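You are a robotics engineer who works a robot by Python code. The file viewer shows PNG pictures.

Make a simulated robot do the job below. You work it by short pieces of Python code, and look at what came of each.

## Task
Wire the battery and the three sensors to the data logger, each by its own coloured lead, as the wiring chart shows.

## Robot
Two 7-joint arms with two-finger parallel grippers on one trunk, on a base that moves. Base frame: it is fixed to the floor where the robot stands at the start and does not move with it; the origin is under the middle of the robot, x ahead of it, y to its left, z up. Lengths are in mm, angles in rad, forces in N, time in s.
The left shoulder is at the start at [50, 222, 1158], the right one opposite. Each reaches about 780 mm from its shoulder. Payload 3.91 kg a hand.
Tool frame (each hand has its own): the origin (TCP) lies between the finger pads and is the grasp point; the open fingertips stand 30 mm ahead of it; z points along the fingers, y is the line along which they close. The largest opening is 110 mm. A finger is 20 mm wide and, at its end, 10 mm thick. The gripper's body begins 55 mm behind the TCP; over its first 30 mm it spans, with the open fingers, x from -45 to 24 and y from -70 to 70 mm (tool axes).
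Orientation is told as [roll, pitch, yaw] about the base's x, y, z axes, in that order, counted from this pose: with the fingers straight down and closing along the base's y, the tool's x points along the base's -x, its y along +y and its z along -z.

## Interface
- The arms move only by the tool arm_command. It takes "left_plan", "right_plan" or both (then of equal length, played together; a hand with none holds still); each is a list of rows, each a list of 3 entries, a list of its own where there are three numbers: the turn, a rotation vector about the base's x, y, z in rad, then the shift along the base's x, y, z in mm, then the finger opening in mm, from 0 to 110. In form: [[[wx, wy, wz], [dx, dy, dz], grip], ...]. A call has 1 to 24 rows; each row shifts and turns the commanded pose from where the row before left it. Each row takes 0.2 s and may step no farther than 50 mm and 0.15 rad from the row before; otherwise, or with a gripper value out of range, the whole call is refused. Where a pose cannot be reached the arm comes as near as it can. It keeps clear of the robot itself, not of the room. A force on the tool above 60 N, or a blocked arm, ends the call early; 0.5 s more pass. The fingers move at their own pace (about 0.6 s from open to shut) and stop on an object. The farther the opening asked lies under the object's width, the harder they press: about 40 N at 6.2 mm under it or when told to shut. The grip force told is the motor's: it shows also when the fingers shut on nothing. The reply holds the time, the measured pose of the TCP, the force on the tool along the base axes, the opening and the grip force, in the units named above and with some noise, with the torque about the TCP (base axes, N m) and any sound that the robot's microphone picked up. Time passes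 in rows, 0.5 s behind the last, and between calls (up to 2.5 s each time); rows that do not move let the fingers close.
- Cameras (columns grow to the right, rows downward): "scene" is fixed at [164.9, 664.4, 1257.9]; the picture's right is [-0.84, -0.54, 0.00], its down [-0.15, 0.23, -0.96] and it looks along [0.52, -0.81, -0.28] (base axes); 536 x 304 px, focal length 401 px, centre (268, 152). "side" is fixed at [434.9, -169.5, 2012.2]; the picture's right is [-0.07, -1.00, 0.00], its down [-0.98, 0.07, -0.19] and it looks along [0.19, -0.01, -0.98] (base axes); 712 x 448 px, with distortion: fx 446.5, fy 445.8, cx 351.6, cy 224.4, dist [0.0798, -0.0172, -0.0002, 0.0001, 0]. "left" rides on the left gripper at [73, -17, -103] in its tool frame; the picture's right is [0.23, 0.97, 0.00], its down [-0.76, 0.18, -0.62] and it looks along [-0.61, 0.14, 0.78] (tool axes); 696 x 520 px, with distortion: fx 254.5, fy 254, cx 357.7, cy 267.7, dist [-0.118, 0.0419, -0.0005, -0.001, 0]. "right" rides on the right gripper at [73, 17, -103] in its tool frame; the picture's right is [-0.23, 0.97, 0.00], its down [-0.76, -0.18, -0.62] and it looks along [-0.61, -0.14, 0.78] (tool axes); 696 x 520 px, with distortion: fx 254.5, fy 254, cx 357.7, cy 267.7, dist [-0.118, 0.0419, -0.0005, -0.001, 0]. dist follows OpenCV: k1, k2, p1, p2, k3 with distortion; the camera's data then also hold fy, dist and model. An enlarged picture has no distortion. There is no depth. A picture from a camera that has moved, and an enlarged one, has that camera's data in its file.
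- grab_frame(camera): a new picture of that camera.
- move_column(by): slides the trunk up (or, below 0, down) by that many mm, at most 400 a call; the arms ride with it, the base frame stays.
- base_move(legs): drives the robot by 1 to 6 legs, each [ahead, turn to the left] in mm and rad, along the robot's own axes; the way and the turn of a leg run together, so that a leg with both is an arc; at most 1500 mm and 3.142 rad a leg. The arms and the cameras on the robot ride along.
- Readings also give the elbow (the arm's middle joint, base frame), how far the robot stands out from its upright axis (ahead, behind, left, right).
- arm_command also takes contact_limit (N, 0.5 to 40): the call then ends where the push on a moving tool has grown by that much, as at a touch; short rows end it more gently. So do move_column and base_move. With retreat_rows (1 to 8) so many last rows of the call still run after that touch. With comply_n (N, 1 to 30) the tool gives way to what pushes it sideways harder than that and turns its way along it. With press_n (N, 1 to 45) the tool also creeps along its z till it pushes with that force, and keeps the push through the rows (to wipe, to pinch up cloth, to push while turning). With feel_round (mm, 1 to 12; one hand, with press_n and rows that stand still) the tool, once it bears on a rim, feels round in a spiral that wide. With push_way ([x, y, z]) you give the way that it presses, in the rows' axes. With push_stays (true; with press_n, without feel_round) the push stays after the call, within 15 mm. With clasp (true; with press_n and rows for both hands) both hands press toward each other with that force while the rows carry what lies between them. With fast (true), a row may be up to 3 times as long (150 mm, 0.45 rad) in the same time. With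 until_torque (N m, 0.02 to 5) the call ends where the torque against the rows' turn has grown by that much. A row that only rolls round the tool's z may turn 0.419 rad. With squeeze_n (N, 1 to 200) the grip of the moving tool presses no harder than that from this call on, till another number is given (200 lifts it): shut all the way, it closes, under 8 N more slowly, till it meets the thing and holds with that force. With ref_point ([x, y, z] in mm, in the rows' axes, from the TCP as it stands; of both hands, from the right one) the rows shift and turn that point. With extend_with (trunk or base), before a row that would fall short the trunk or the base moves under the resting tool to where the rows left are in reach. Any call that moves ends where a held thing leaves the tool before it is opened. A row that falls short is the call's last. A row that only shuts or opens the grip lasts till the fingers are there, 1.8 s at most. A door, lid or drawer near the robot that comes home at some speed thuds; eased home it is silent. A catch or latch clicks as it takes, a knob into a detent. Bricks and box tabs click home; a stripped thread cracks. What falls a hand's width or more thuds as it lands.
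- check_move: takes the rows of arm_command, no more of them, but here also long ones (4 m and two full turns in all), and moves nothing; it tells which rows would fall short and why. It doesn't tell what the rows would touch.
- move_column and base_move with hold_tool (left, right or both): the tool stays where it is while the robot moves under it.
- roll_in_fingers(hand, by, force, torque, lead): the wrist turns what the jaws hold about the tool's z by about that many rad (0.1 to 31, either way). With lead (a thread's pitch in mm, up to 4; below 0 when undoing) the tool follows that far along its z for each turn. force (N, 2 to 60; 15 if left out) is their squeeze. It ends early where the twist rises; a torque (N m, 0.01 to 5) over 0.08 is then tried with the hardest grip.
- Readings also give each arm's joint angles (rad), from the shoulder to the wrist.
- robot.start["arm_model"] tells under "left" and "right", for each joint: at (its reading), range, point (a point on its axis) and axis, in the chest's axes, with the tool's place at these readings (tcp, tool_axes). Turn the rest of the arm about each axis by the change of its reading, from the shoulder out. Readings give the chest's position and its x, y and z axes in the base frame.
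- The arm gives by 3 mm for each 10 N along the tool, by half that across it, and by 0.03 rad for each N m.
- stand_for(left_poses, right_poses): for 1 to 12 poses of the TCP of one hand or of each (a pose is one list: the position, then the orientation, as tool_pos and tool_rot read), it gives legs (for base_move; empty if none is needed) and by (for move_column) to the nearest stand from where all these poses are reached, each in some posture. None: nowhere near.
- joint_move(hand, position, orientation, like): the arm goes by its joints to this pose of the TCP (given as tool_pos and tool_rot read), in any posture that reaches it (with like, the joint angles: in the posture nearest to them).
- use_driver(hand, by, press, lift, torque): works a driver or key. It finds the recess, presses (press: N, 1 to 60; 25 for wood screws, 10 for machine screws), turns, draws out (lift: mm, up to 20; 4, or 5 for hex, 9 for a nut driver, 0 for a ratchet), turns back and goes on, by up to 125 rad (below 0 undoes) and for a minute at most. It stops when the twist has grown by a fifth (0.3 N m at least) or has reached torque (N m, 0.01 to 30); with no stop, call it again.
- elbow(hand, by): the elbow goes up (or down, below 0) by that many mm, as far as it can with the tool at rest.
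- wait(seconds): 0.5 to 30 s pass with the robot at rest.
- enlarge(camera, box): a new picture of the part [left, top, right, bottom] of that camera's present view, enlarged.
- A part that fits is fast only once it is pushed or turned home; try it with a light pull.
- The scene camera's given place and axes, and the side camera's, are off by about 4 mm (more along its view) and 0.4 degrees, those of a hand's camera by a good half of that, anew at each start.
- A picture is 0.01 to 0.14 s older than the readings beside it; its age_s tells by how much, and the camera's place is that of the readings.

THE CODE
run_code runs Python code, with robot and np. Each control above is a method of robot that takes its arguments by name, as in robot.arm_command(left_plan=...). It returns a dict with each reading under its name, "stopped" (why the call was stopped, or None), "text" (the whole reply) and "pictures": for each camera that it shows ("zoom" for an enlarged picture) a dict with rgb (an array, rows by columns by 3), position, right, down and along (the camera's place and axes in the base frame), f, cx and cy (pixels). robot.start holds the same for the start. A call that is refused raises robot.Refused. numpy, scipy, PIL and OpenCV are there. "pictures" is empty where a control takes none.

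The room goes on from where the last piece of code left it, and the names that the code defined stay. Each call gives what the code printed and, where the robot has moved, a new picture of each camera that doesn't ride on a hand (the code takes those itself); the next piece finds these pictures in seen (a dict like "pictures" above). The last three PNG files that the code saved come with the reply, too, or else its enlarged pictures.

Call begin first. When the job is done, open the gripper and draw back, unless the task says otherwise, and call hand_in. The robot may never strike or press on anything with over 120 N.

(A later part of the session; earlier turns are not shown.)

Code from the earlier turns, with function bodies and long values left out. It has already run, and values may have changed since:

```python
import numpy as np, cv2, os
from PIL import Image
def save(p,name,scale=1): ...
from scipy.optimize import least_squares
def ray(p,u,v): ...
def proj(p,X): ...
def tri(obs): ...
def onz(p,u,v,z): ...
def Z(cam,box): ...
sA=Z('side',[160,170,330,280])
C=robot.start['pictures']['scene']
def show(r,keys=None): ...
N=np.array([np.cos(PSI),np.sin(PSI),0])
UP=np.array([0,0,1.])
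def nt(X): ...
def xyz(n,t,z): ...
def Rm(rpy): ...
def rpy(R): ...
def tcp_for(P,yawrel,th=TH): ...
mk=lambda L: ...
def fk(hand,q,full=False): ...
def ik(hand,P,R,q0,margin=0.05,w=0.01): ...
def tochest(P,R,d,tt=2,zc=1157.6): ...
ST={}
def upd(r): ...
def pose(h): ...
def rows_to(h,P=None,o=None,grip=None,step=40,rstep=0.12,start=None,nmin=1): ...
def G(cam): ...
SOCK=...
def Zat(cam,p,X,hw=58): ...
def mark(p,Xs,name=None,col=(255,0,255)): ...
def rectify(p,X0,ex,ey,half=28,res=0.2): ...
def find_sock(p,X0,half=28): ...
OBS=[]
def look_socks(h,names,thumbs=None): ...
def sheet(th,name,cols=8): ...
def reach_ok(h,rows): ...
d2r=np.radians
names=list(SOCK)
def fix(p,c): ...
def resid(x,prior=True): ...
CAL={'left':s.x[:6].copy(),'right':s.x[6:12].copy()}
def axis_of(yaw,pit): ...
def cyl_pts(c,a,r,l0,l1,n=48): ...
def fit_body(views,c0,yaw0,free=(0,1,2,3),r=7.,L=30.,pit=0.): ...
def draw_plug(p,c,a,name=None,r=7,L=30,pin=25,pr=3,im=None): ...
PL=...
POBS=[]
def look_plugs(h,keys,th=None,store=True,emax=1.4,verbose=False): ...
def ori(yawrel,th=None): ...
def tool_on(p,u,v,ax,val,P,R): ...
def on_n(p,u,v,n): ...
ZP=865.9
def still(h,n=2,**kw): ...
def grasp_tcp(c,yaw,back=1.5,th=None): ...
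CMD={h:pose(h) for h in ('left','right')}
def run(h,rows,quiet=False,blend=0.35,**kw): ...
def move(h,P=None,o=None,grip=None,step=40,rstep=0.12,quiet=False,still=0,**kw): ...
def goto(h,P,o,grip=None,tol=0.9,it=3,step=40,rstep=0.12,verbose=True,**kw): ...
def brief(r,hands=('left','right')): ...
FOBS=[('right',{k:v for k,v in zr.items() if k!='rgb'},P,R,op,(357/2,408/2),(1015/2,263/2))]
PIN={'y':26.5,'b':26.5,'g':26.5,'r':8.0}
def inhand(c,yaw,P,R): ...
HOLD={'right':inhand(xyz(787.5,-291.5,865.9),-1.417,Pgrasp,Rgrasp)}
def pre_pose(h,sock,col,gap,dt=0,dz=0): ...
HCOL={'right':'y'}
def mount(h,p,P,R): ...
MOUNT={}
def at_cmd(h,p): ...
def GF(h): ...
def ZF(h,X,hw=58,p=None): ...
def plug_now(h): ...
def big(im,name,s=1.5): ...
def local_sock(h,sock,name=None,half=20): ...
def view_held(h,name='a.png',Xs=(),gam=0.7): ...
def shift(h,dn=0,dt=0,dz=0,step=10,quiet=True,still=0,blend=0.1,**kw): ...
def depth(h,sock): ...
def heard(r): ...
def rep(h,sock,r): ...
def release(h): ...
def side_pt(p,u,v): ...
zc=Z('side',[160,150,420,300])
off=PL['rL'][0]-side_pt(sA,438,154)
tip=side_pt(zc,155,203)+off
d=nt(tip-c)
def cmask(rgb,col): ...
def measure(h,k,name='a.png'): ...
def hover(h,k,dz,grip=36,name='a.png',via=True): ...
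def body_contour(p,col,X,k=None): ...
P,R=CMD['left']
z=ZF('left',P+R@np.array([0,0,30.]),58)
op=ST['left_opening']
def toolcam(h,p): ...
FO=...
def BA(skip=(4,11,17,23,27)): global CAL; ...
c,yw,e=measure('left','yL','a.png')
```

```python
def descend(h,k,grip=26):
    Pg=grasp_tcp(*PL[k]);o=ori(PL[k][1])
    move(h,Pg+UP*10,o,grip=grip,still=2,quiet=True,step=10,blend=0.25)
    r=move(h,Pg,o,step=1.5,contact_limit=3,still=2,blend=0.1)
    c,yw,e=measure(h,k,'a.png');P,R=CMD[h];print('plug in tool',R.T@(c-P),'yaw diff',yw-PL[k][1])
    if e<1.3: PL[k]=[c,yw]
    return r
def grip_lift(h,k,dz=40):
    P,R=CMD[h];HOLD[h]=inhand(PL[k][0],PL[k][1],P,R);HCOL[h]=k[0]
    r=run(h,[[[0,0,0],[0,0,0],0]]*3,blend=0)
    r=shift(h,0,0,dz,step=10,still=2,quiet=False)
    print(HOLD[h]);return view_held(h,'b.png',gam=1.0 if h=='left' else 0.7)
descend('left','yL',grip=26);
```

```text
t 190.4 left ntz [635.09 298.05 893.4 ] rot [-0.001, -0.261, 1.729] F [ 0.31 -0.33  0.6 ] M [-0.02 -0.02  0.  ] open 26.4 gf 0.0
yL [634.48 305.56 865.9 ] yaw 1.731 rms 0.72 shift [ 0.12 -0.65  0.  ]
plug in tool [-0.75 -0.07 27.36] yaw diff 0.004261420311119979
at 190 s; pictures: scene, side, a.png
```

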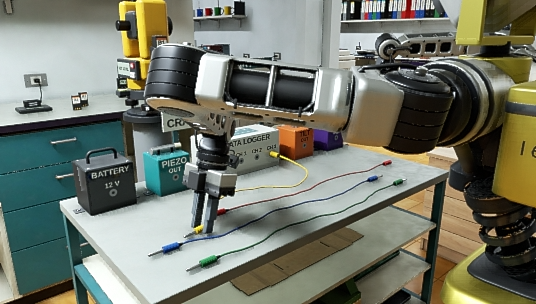

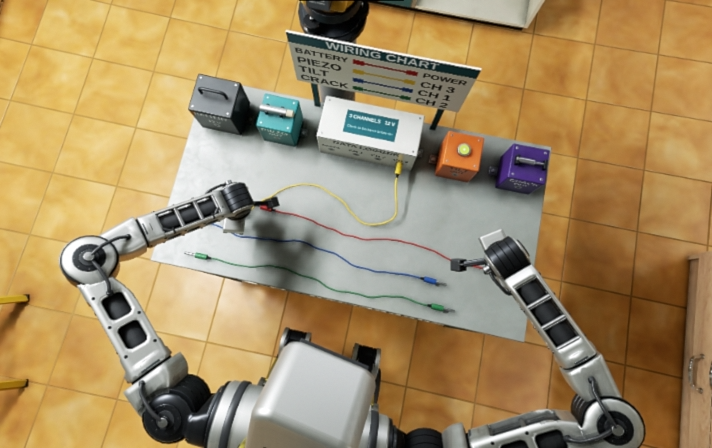

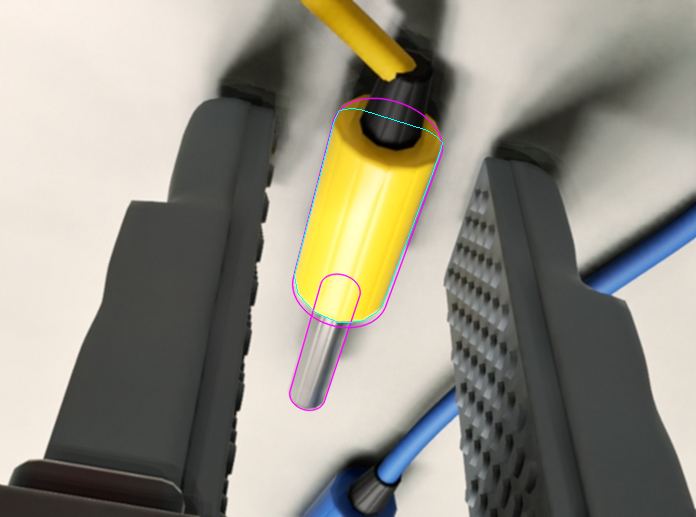

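```python
r=shift('left',0,0,-1,step=0.5,contact_limit=3,still=2,quiet=False)
grip_lift('left','yL')
def stage(h,sock,gap=14,via=()):
    sg=1 if h=='right' else -1
    Pp,o=pre_pose(h,sock,HCOL[h],gap,dt=11*sg)
    for P,y in via:
        r=move(h,xyz(*P),ori(y),step=20,rstep=0.08,quiet=True,blend=0.3)
        if r['stopped']: return
    r=move(h,Pp-N*12+UP*4,o,step=20,rstep=0.1,quiet=True,still=2,blend=0.3)
    if r['stopped']: return
    r=move(h,Pp,o,step=8,still=3,blend=0.2)
    X,sc,dia=local_sock(h,sock)
    view_held(h,'a.png',[X],gam=1.0 if h=='left' else 0.7)
    return X
X=stage('left','piezo',via=[((690,290,945),1.2),((760,250,940),0.3)])
```

```text
t 191.4 left ntz [636.37 297.6  892.  ] rot [-0.001, -0.261, 1.729] F [ 0.09 -0.29  1.5 ] M [ 0.   -0.01  0.03] open 26.4 gf 0.1
 t 192.4 left ntz [636.37 297.6  892.1 ] rot [-0.001, -0.261, 1.729] F [-0.23 -0.28 -0.5 ] M [-0.03 -0.01  0.01] open 12.7 gf 39.9
 t 193.9 left ntz [634.04 297.74 932.8 ] rot [-0.001, -0.261, 1.729] F [ 0.65 -0.43  0.1 ] M [-0.01  0.02 -0.01] open 12.7 gf 40.4
(array([-1.02,  0.  , 26.49]), array([-0.97,  0.  ,  0.26]))
 t 200.8 left ntz [795.74 231.82 928.  ] rot [-0.005, -0.261, 0.002] F [ 0.58 -0.56  0.2 ] M [-0.04  0.02  0.02] open 12.7 gf 40.2
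piezo seen at [858.3  242.17 901.73] vs map [ 0.   -1.18 -1.21] score 0.64 dia 7.31
at 201 s; pictures: scene, side, b.png, a.png
```

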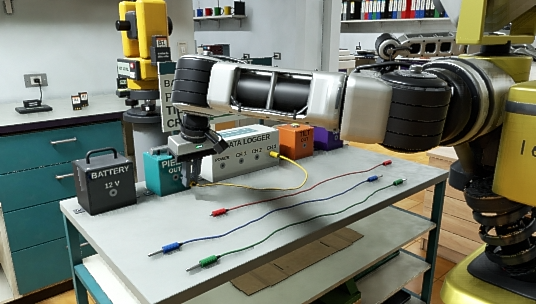

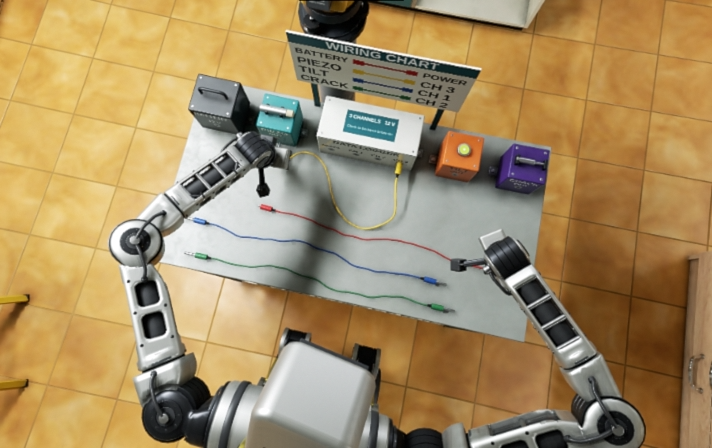

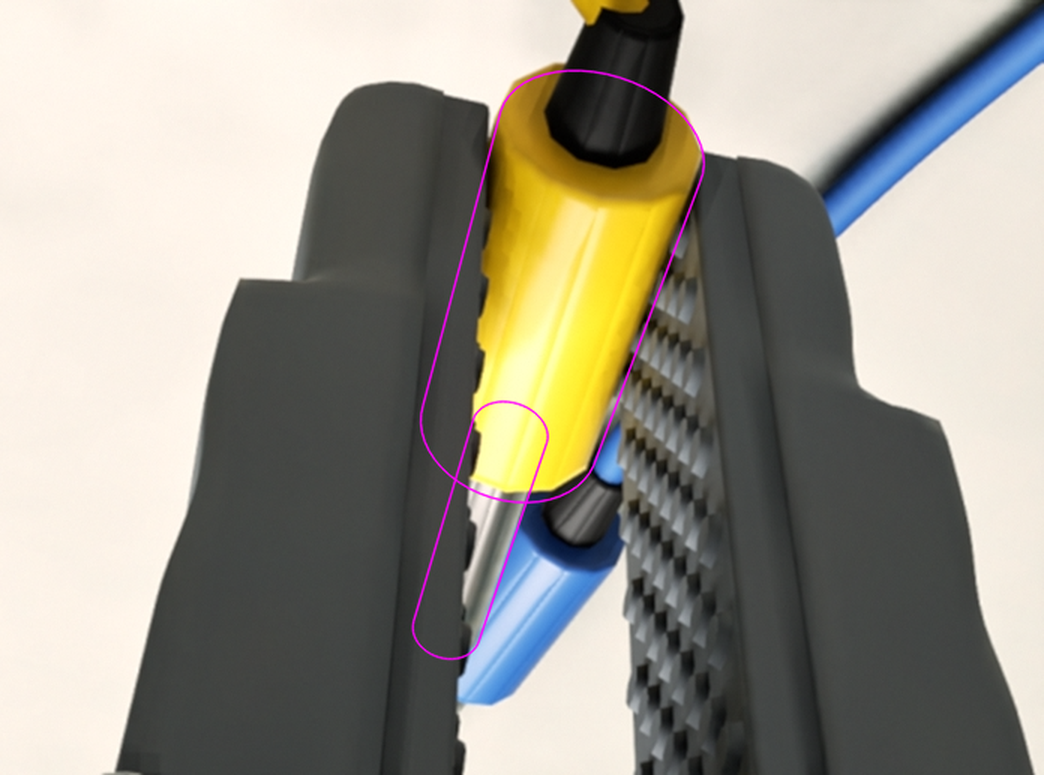

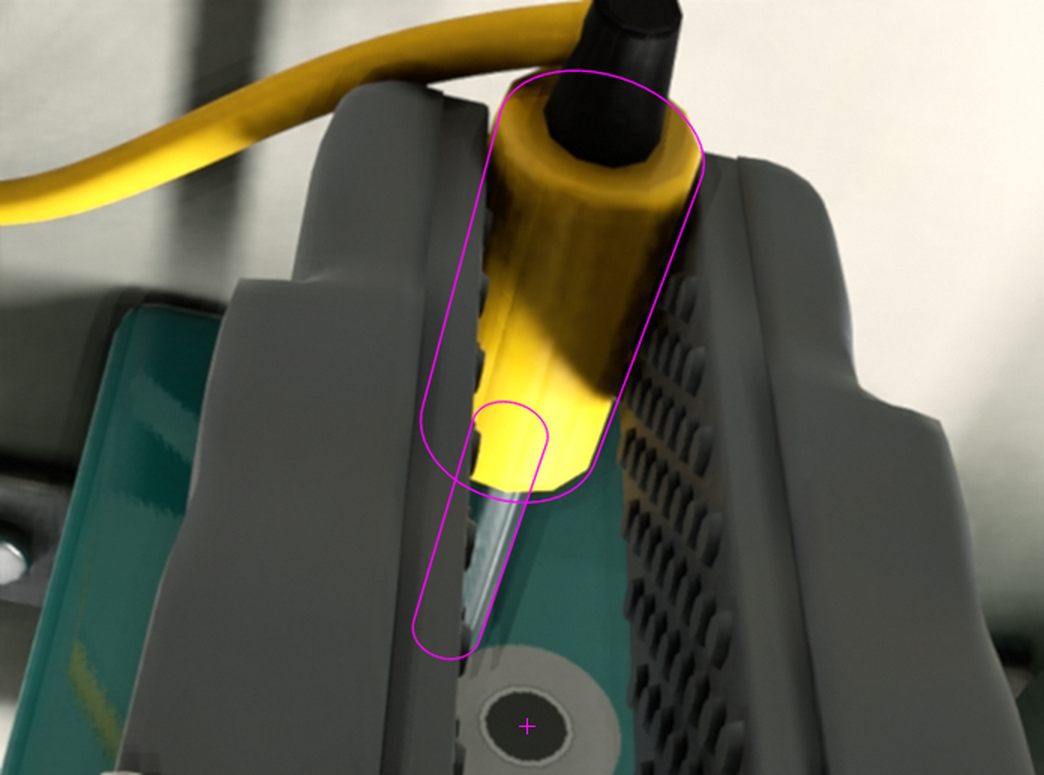

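```python
def align_enter(h,sock,X,dz=0,dt=0,enter=6):
    c,a=plug_now(h);tip=c+a*(14.5+PIN[HCOL[h]]);d=nt(X-tip);print('tip to socket',d)
    shift(h,d[0]-7,d[1]+dt,d[2]+dz,still=2,blend=0)
    r=shift(h,7+enter,step=1.5,contact_limit=5,still=2,blend=0);rep(h,sock,r);return r
def push_home(h,sock,fmax=17,stepmm=2.5,n=16):
    for i in range(n):
        r=shift(h,stepmm,step=1.25,still=2,contact_limit=15,blend=0);rep(h,sock,r)
        if r['stopped'] or nt(r[h+'_wrist_force'])[0]<-fmax: break
    return r
r=align_enter('left','piezo',X,dz=1.0)
z=view_held('left','a.png',[X],gam=1)
z=Z('scene',[150,145,220,198]);save(z,'b.png')
```

```text
tip to socket [13.95  9.94 -1.15]
tip [ 5.17 -1.37  1.99] F [-1.85  1.64  2.2 ] open 12.7 []
at 204 s; pictures: scene, side, a.png, b.png
```

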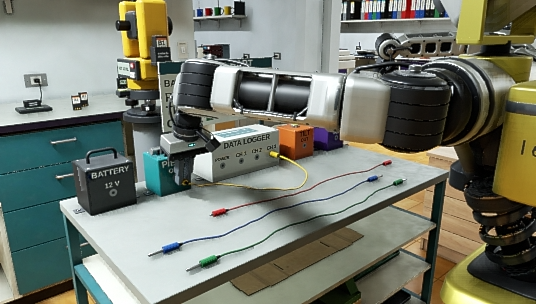

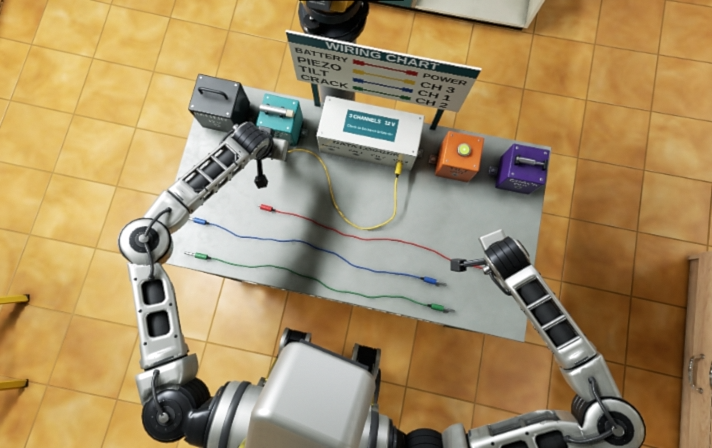

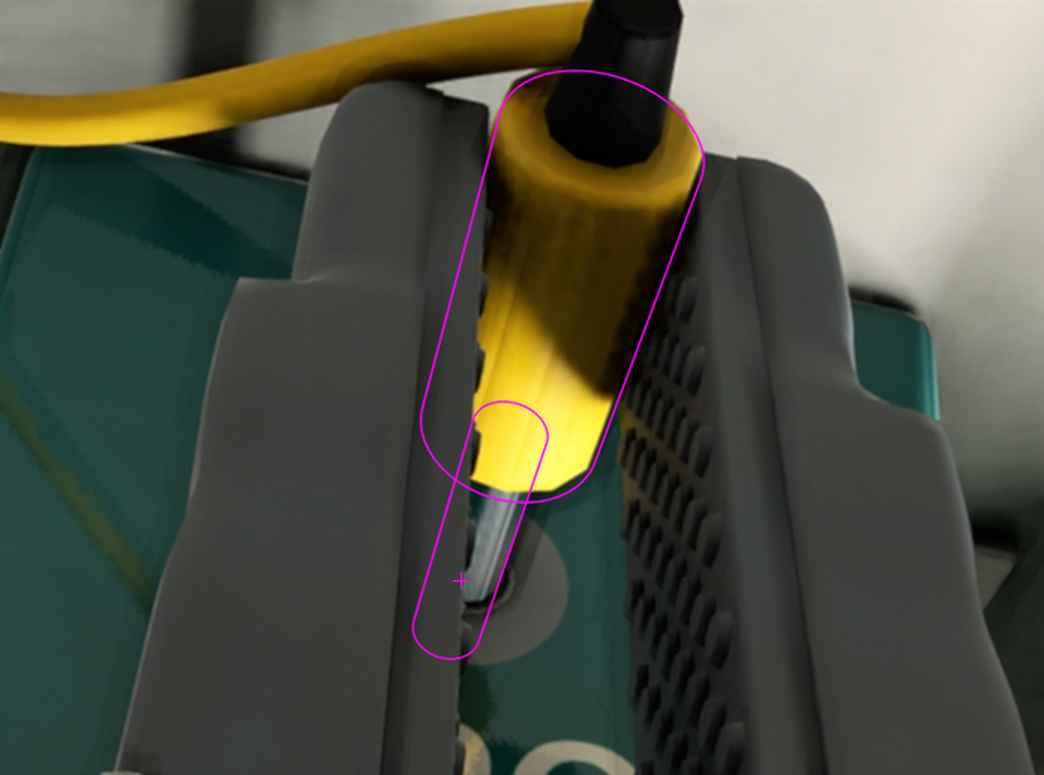

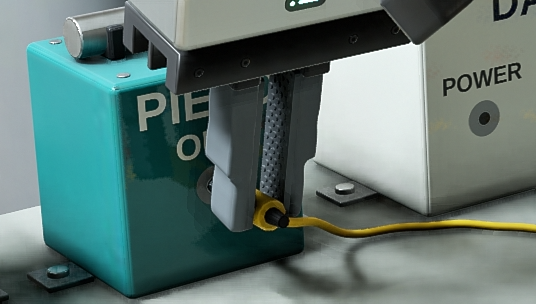

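```python
shift('left',0,0.3,0.5,blend=0)
r=push_home('left','piezo')
z=view_held('left','a.png',gam=1)
z=Z('scene',[150,145,220,198]);save(z,'b.png')
```

```text
tip [ 5.96 -1.04  2.05] F [-2.52 -0.65  1.2 ] open 12.7 [] 
tip [ 9.97 -1.54  2.05] F [-3.04  0.76  1.9 ] open 12.7 [] 
tip [11.79 -0.83  2.75] F [-3.35  1.09  2.  ] open 12.7 [] 
tip [12.14 -0.76  1.95] F [-5.68  0.5   2.2 ] open 12.7 [] 
tip [14.54 -0.79  2.46] F [-10.     0.98   3.4 ] open 12.7 [] 
tip [16.9  -1.03  2.56] F [-9.31  0.77  2.6 ] open 12.7 [] 
tip [20.24 -1.39  3.16] F [-10.07   0.86   3.1 ] open 12.7 [] 
tip [22.45  0.33  1.81] F [-9.21  0.8   2.5 ] open 12.7 [] 
tip [23.85 -1.45  3.31] F [-9.22  1.53  2.8 ] open 12.7 ['heard: snap'] 
tip [23.84 -1.64  3.22] F [-14.78   1.96   3.8 ] open 12.7 [] 
tip [23.89 -1.68  3.17] F [-22.64   3.47   5.2 ] open 12.7 []
at 216 s; pictures: scene, side, a.png, b.png
```

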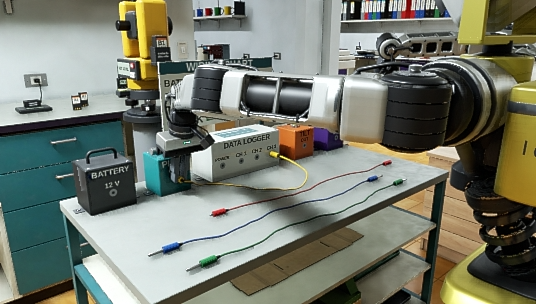

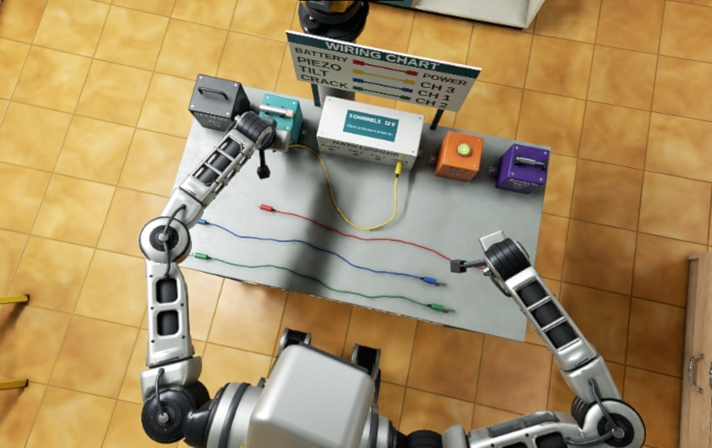

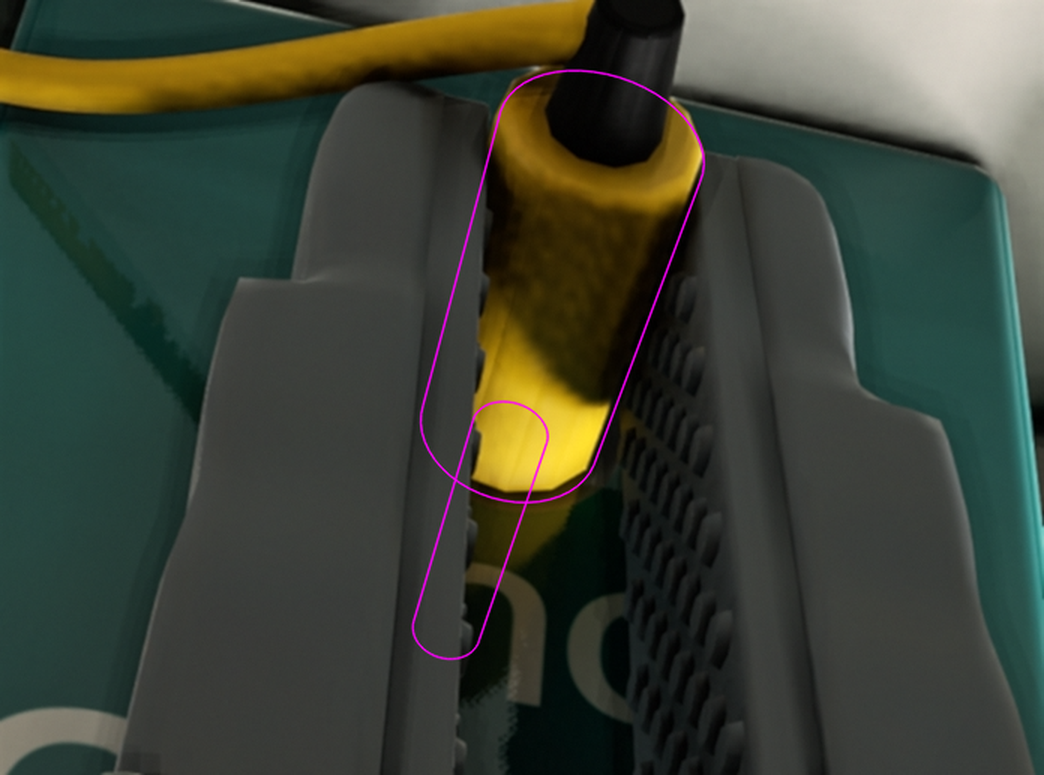

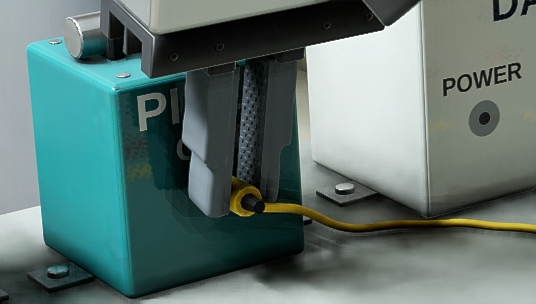

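```python
def pull_test(h,sock):
    for i in range(12):
        F=nt(ST[h+'_wrist_force'])[0]
        r=shift(h,-2.5 if F<-8 else -1.0,step=1.25,still=2,blend=0)
        if nt(r[h+'_wrist_force'])[0]>1.8: break
    print('pull:',end=' ');rep(h,sock,r)
    r=shift(h,6.5,step=1.5,still=2,blend=0);print('reseat:',end=' ');rep(h,sock,r)
    r=shift(h,-3.5,step=2,still=2,blend=0);rep(h,sock,r)
def scene_zoom(sock,name,hw=22):
    u,v=proj(C,SOCK[sock]+xyz(-25,0,15));z=Z('scene',[float(u-hw),float(v-hw*0.57),float(u+hw),float(v+hw*0.57)]);save(z,name);return z
pull_test('left','piezo');release('left')
z=ZF('left',SOCK['piezo']-N*15,70);save(z,'a.png')
move('left',xyz(720,300,1010),ori(1.0),quiet=True)
z=ZF('left',SOCK['piezo']-N*15,70);
scene_zoom('piezo','b.png',40)
z=Z('side',[240,100,330,165]);save(z,'c.png')
```

```text
pull: tip [24.97 -1.27  1.19] F [3.83 1.14 1.  ] open 12.7 [] 
reseat: tip [23.35 -0.18  3.16] F [-13.41   1.22   3.5 ] open 12.7 [] 
tip [23.41 -0.28  3.25] F [-3.96  1.74  2.4 ] open 12.7 [] 
 t 226.0 left ntz [798.32 242.4  999.  ] rot [-0.001, -0.261, 0.003] F [ 0.05  0.54 -0.4 ] M [ 0.    0.   -0.01] open 32.4 gf 0.0
at 228 s; pictures: scene, side, a.png, b.png, c.png
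```

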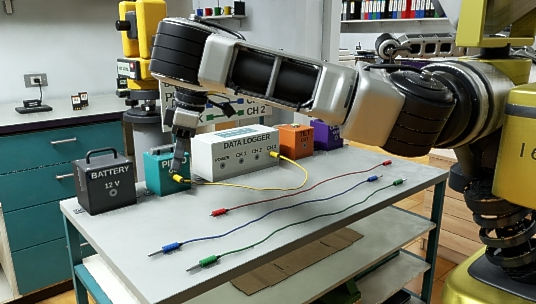

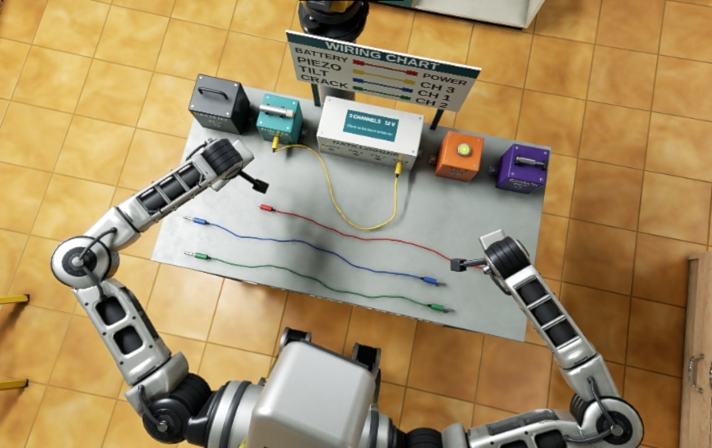

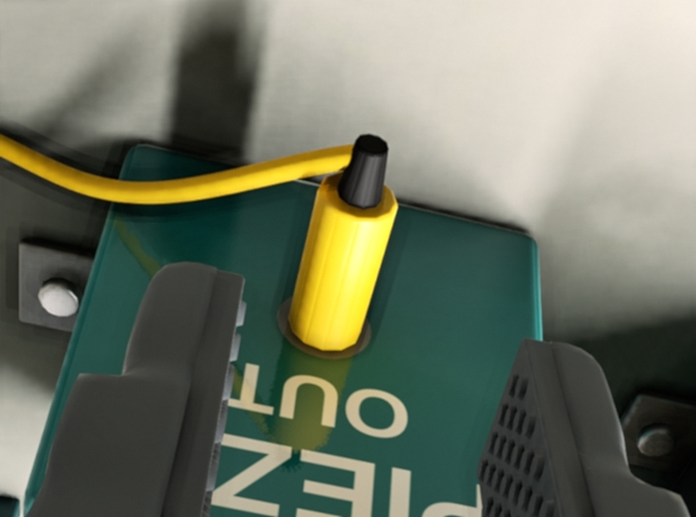

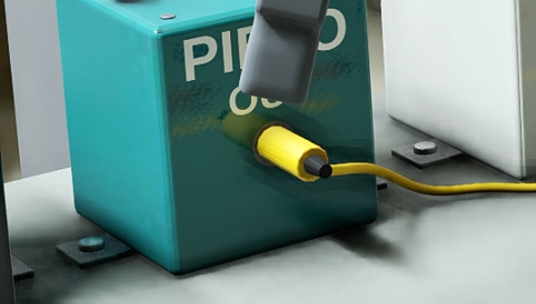

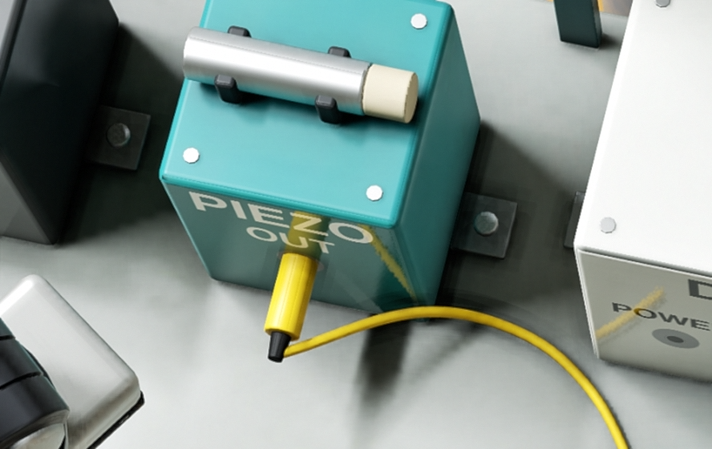

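```python
TH=d2r(25); ZT=891.3
zc=Z('side',[240,185,300,230]);save(zc,'c.png')
PL['rL']=[xyz(676.3,233.5,ZP),1.45]
hover('left','rL',70,name='a.png');hover('left','rL',28,name='b.png')
for s in ('bat','power','ch1','ch2'):
    P,R=tochest(tcp_for(SOCK[s]-N*14.5,0,TH),Rm(ori(0)),190,0)
    q,e,er=ik('left',P,R,np.array([1.7,0.4,-2,1.2,1.6,-1,0.8]));print(s,q,round(e,1))
```

```text
t 230.7 left ntz [674.67 219.28 961.5 ] rot [0.003, -0.432, 1.445] F [ 0.62 -0.34  0.6 ] M [-0.01 -0.02 -0.04] open 35.4 gf 0.1
rL [677.56 234.59 865.9 ] yaw 1.504 rms 0.53 shift [1.26 1.09 0.  ]
 t 232.2 left ntz [677.01 221.23 918.5 ] rot [0.002, -0.437, 1.501] F [ 0.2   0.37 -0.6 ] M [ 0.04 -0.03  0.  ] open 35.4 gf 0.1
rL [676.77 235.35 865.9 ] yaw 1.508 rms 0.74 shift [-0.79  0.76  0.  ]
bat [ 1.6   0.75 -1.9   0.88  1.74 -0.92  0.12] 0.0
power [ 1.67  0.22 -2.01  1.02  1.53 -0.97  0.89] 0.0
ch1 [ 1.64  0.03 -2.    0.86  1.56 -1.    0.91] 0.0
ch2 [ 1.58 -0.18 -1.98  0.59  1.6  -1.05  0.85] 0.0
at 232 s; pictures: scene, side, c.png, a.png, b.png
```

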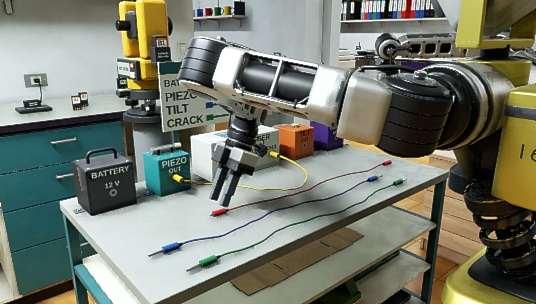

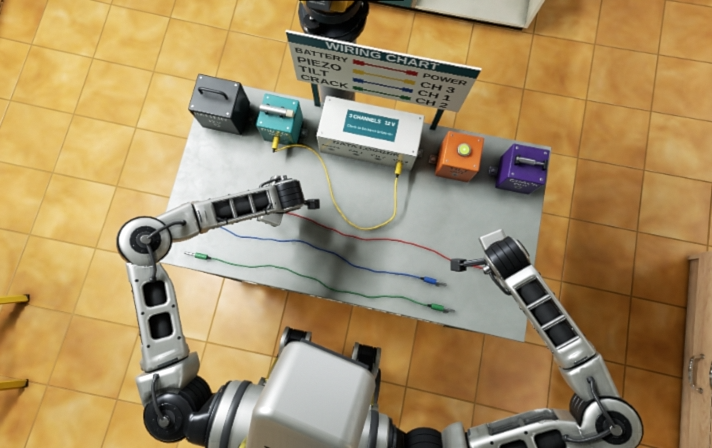

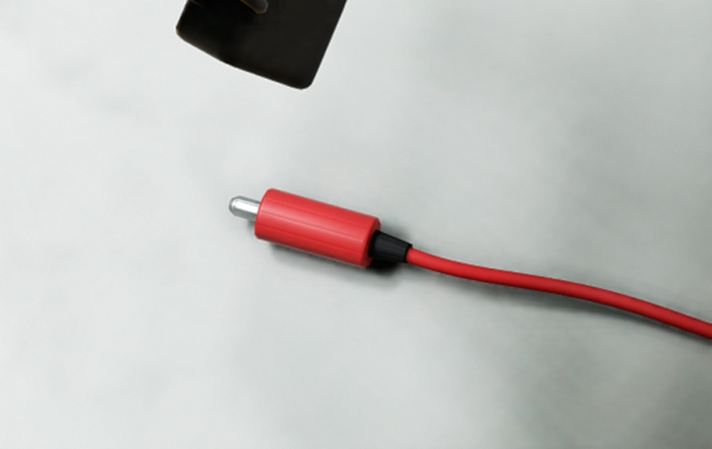

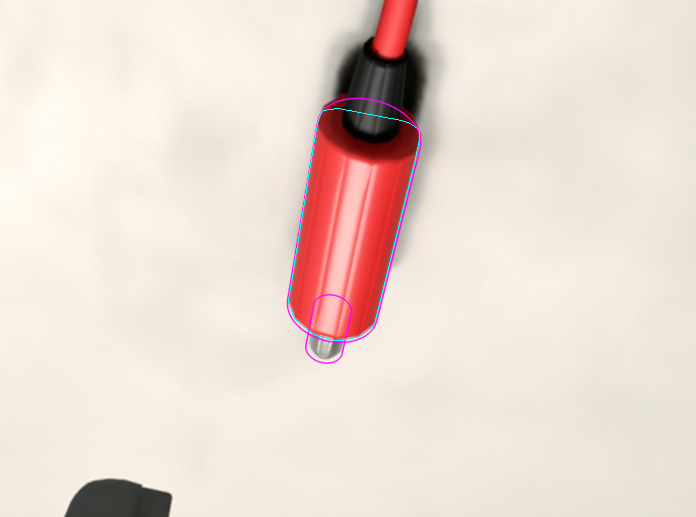

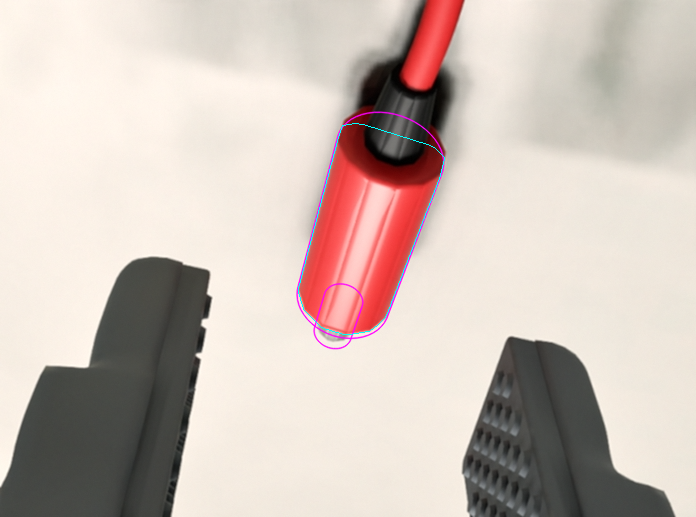

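```python
PL['rL'][0]=xyz(677,234.8,ZP)
r=descend('left','rL',grip=28)
if not r['stopped']: r=shift('left',0,0,-0.8,step=0.4,contact_limit=2.5,still=2,quiet=False)
save(view_held('left','c.png',gam=1),'c.png') if False else None
grip_lift('left','rL')
X=stage('left','bat',via=[((720,320,940),1.2),((770,390,938),0.3)])
```

```text
t 235.1 left ntz [675.91 221.42 891.5 ] rot [0.002, -0.436, 1.509] F [-0.11  0.38  0.7 ] M [-0.01  0.01 -0.01] open 28.8 gf 0.1
rL [676.58 235.37 865.9 ] yaw 1.514 rms 1.07 shift [-0.42  0.57  0.  ]
plug in tool [-1.85  0.43 28.91] yaw diff 0.005364008221880212
 t 236.1 left ntz [675.81 221.39 891.2 ] rot [0.0, -0.436, 1.509] F [ 0.72 -0.31  2.2 ] M [0.01 0.01 0.04] open 28.8 gf 0.1
 t 237.1 left ntz [675.8  221.08 891.2 ] rot [-0.001, -0.438, 1.511] F [0.   1.04 2.7 ] M [-0.   -0.02  0.05] open 12.4 gf 39.4
 t 238.4 left ntz [676.86 219.62 929.7 ] rot [-0.002, -0.438, 1.511] F [ 0.02 -0.41  0.4 ] M [ 0.01 -0.02 -0.02] open 12.4 gf 40.0
(array([-2.17,  0.  , 28.25]), array([-0.91,  0.  ,  0.42]))
 t 245.0 left ntz [809.32 393.67 928.5 ] rot [0.0, -0.431, 0.004] F [ 0.32 -0.01  0.2 ] M [ 0.01 -0.01  0.01] open 12.4 gf 40.0
bat seen at [858.99 402.   902.25] vs map [ 0.   -1.35 -0.72] score -0.42 dia 6.46
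at 245 s; pictures: scene, side, b.png, a.png
```

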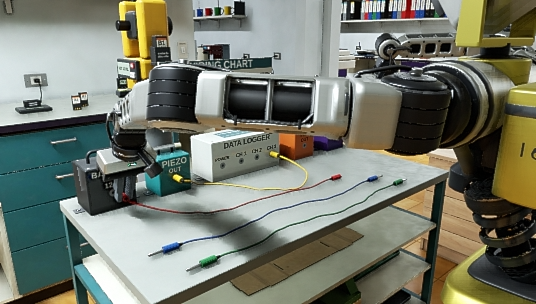

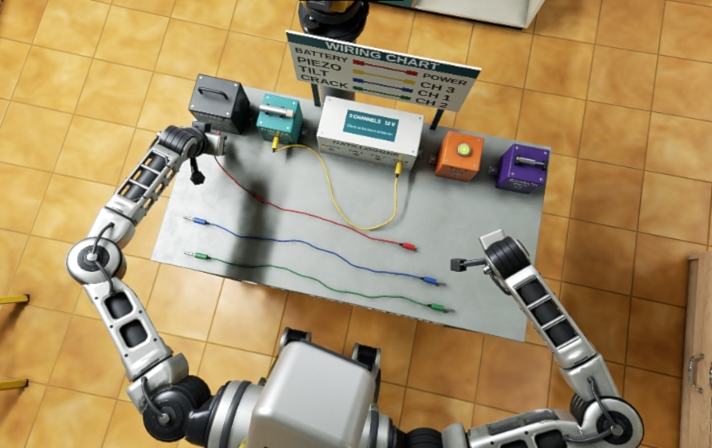

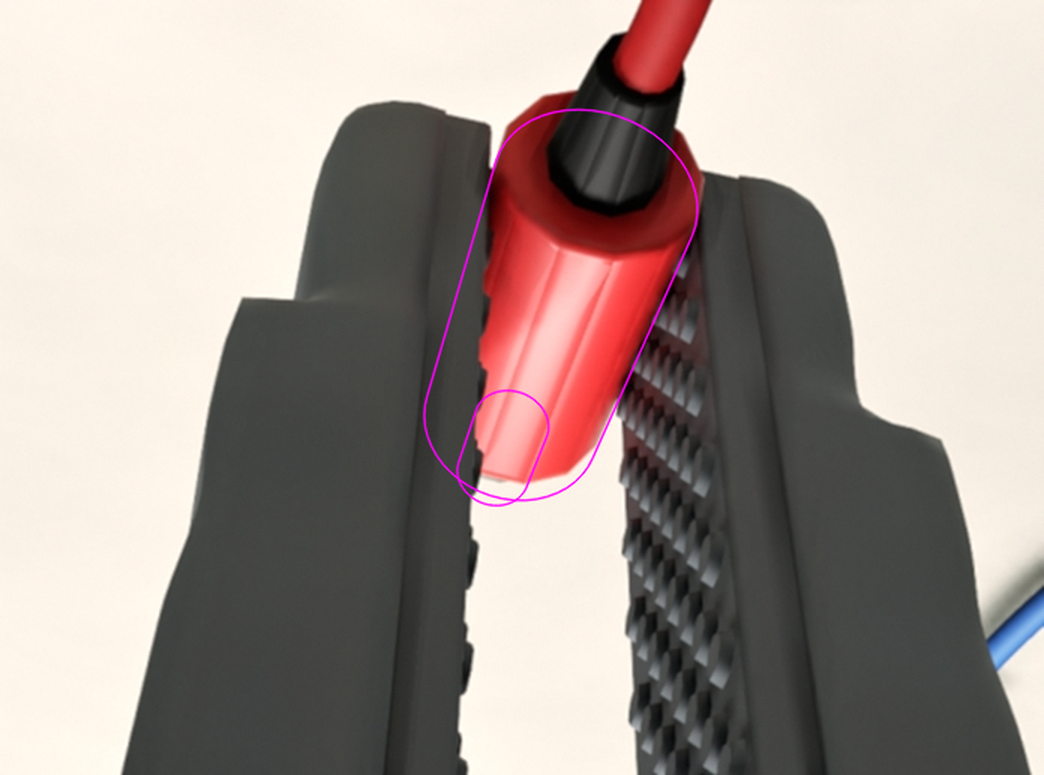

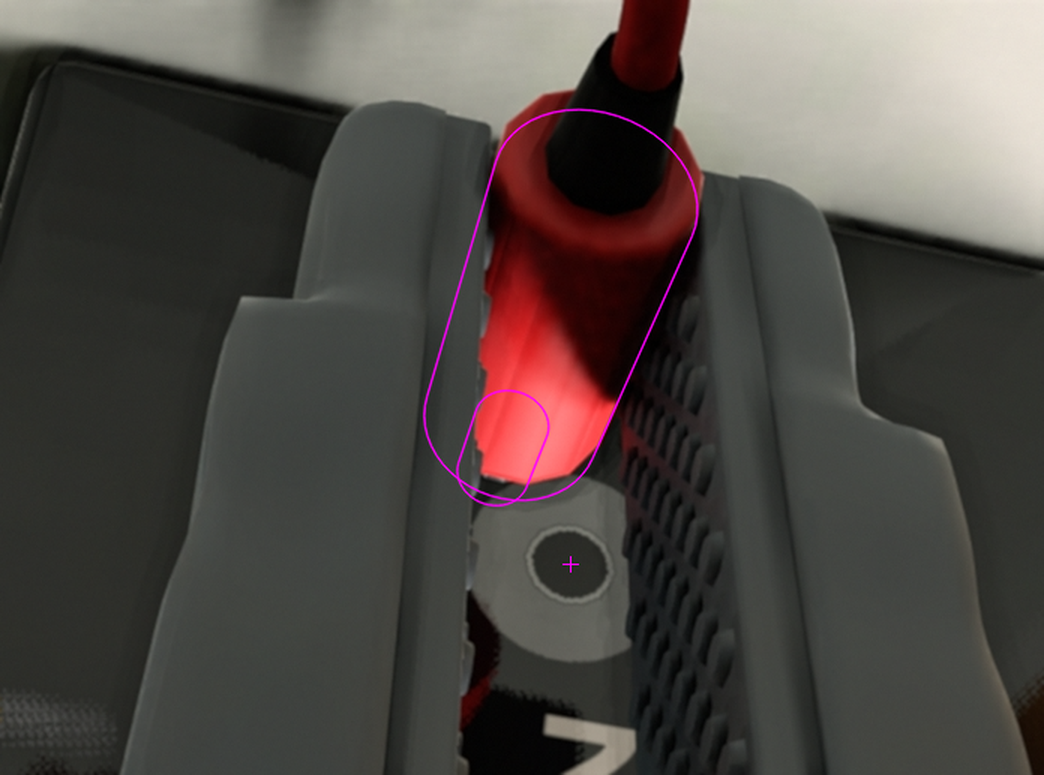

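```python
r=align_enter('left','bat',X,dz=3.0,dt=0.3,enter=1.5)
z=view_held('left','a.png',[X],gam=1)
scene_zoom('bat','b.png',45);
```

```text
tip to socket [13.88  9.36 -0.85]
tip [-0.65 -2.46  0.89] F [-3.08  0.54 -1.4 ] open 12.4 []
at 248 s; pictures: scene, side, a.png, b.png
```

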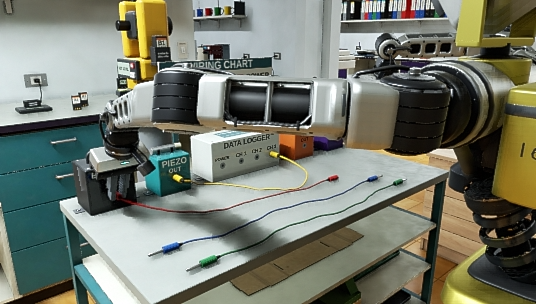

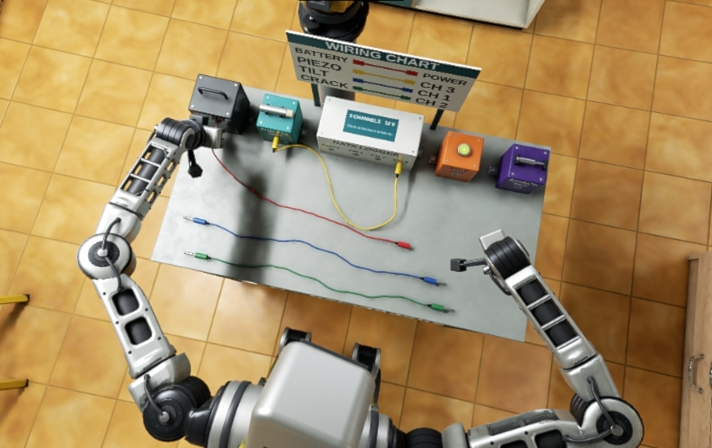

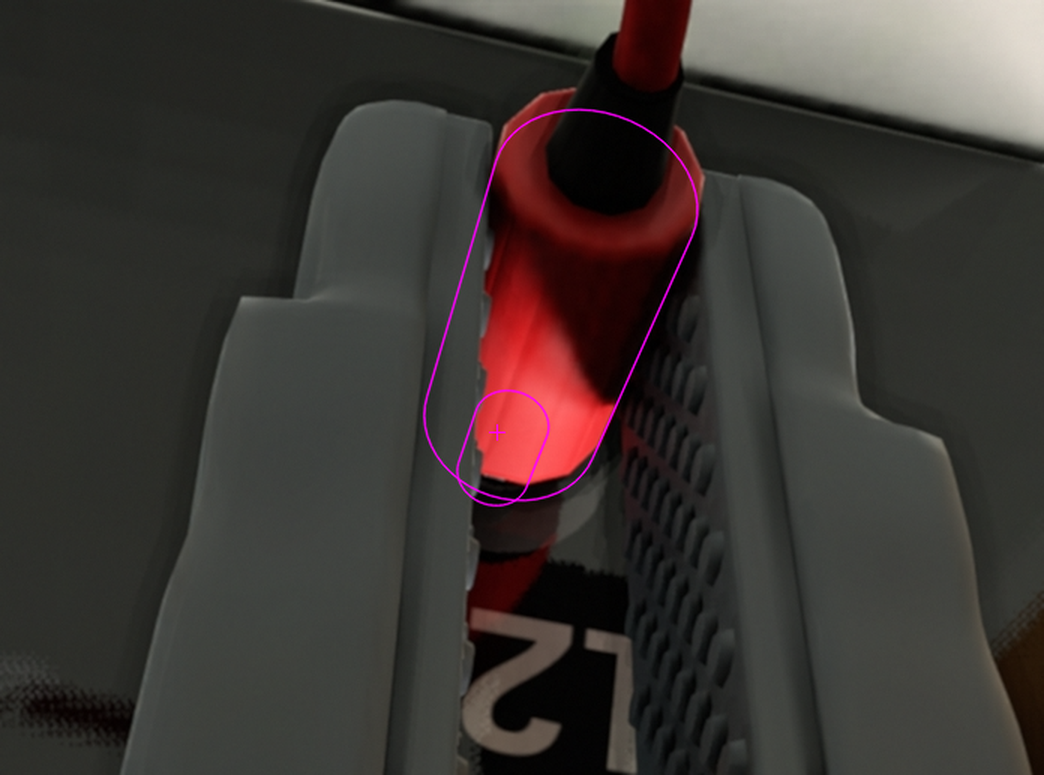

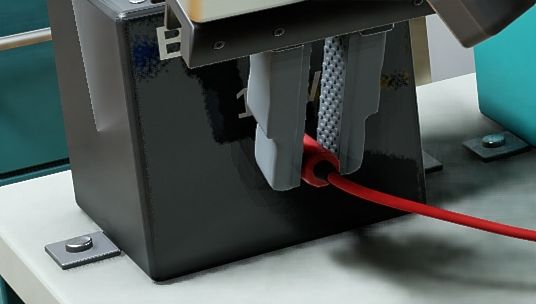

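```python
shift('left',0,0.2,-0.7,blend=0)
r=push_home('left','bat',fmax=16,stepmm=1.5,n=10)
z=view_held('left','a.png',gam=1)
scene_zoom('bat','b.png',45);
```

```text
tip [ 1.85 -0.9   2.92] F [-5.73 -0.04 -1.  ] open 12.4 [] 
tip [ 2.17 -0.91  2.82] F [-6.17 -1.01  0.5 ] open 12.4 [] 
tip [ 1.92 -0.82  1.75] F [-8.96 -0.06  0.4 ] open 12.4 [] 
tip [ 2.81 -1.81  0.25] F [-9.43 -0.93  1.1 ] open 12.4 [] 
tip [ 2.95 -0.04  0.84] F [-12.4   -0.05   2.1 ] open 12.4 [] 
tip [ 6.55 -0.81  2.25] F [-10.19  -1.16   0.6 ] open 12.4 ['heard: snap'] 
tip [ 6.54 -1.7   1.38] F [-10.41  -1.12   1.5 ] open 12.4 [] 
tip [ 6.61 -1.66  1.3 ] F [-12.78  -0.89   1.2 ] open 12.4 [] 
tip [ 6.6  -1.63  1.26] F [-15.44  -1.06   2.  ] open 12.4 [] 
tip [ 6.6  -1.63  1.26] F [-21.15  -0.47   2.4 ] open 12.4 []
at 258 s; pictures: scene, side, a.png, b.png
```

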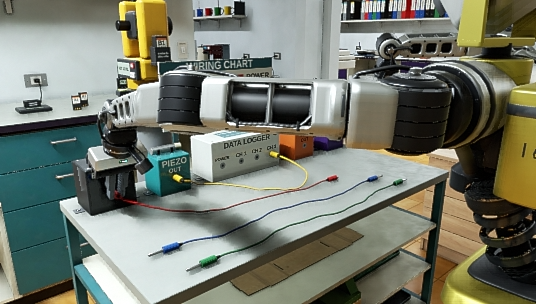

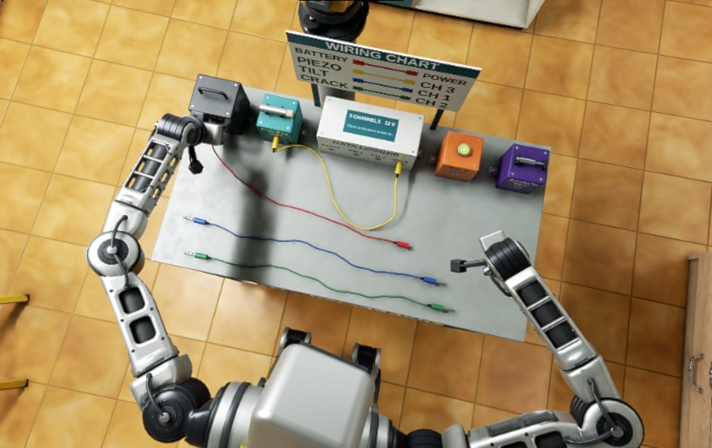

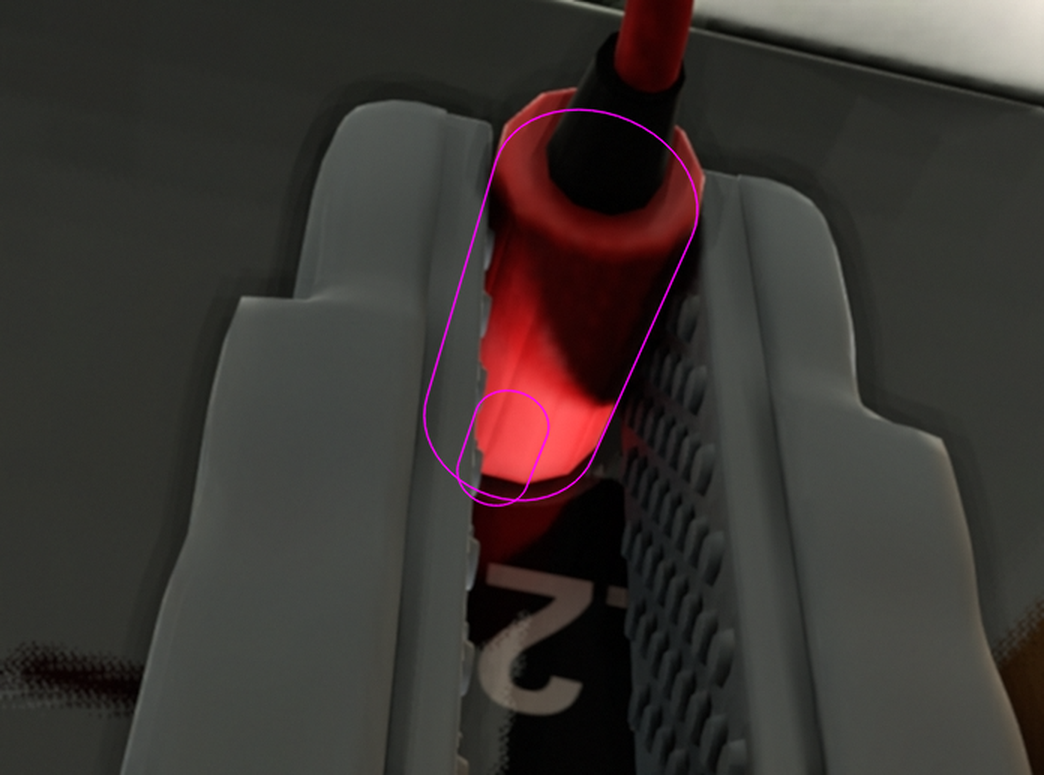

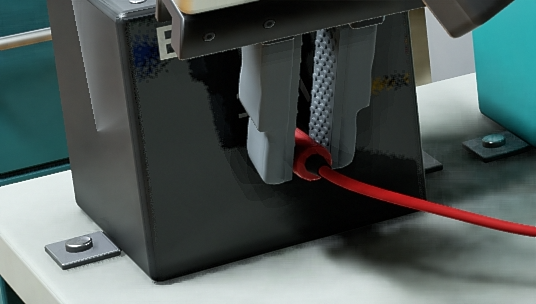

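```python
pull_test('left','bat');release('left')
z=ZF('left',SOCK['bat']-N*15,70);save(z,'a.png')
move('left',xyz(700,200,1020),ori(-0.5),quiet=True)
scene_zoom('bat','b.png',40)
zc=Z('side',[340,195,460,285]);save(zc,'c.png')
```

```text
pull: tip [ 7.44 -0.38  1.73] F [ 2.1  -0.73 -0.7 ] open 12.4 [] 
reseat: tip [ 7.46 -0.39  1.69] F [-11.86  -1.87   1.4 ] open 12.4 [] 
tip [ 7.46 -0.39  1.72] F [-2.08 -0.72  0.8 ] open 12.4 [] 
 t 268.4 left ntz [793.27 401.29 999.3 ] rot [-0.001, -0.43, -0.002] F [-0.55  0.46 -1.1 ] M [-0.03 -0.01  0.01] open 31.6 gf 0.0
at 270 s; pictures: scene, side, a.png, b.png, c.png
```

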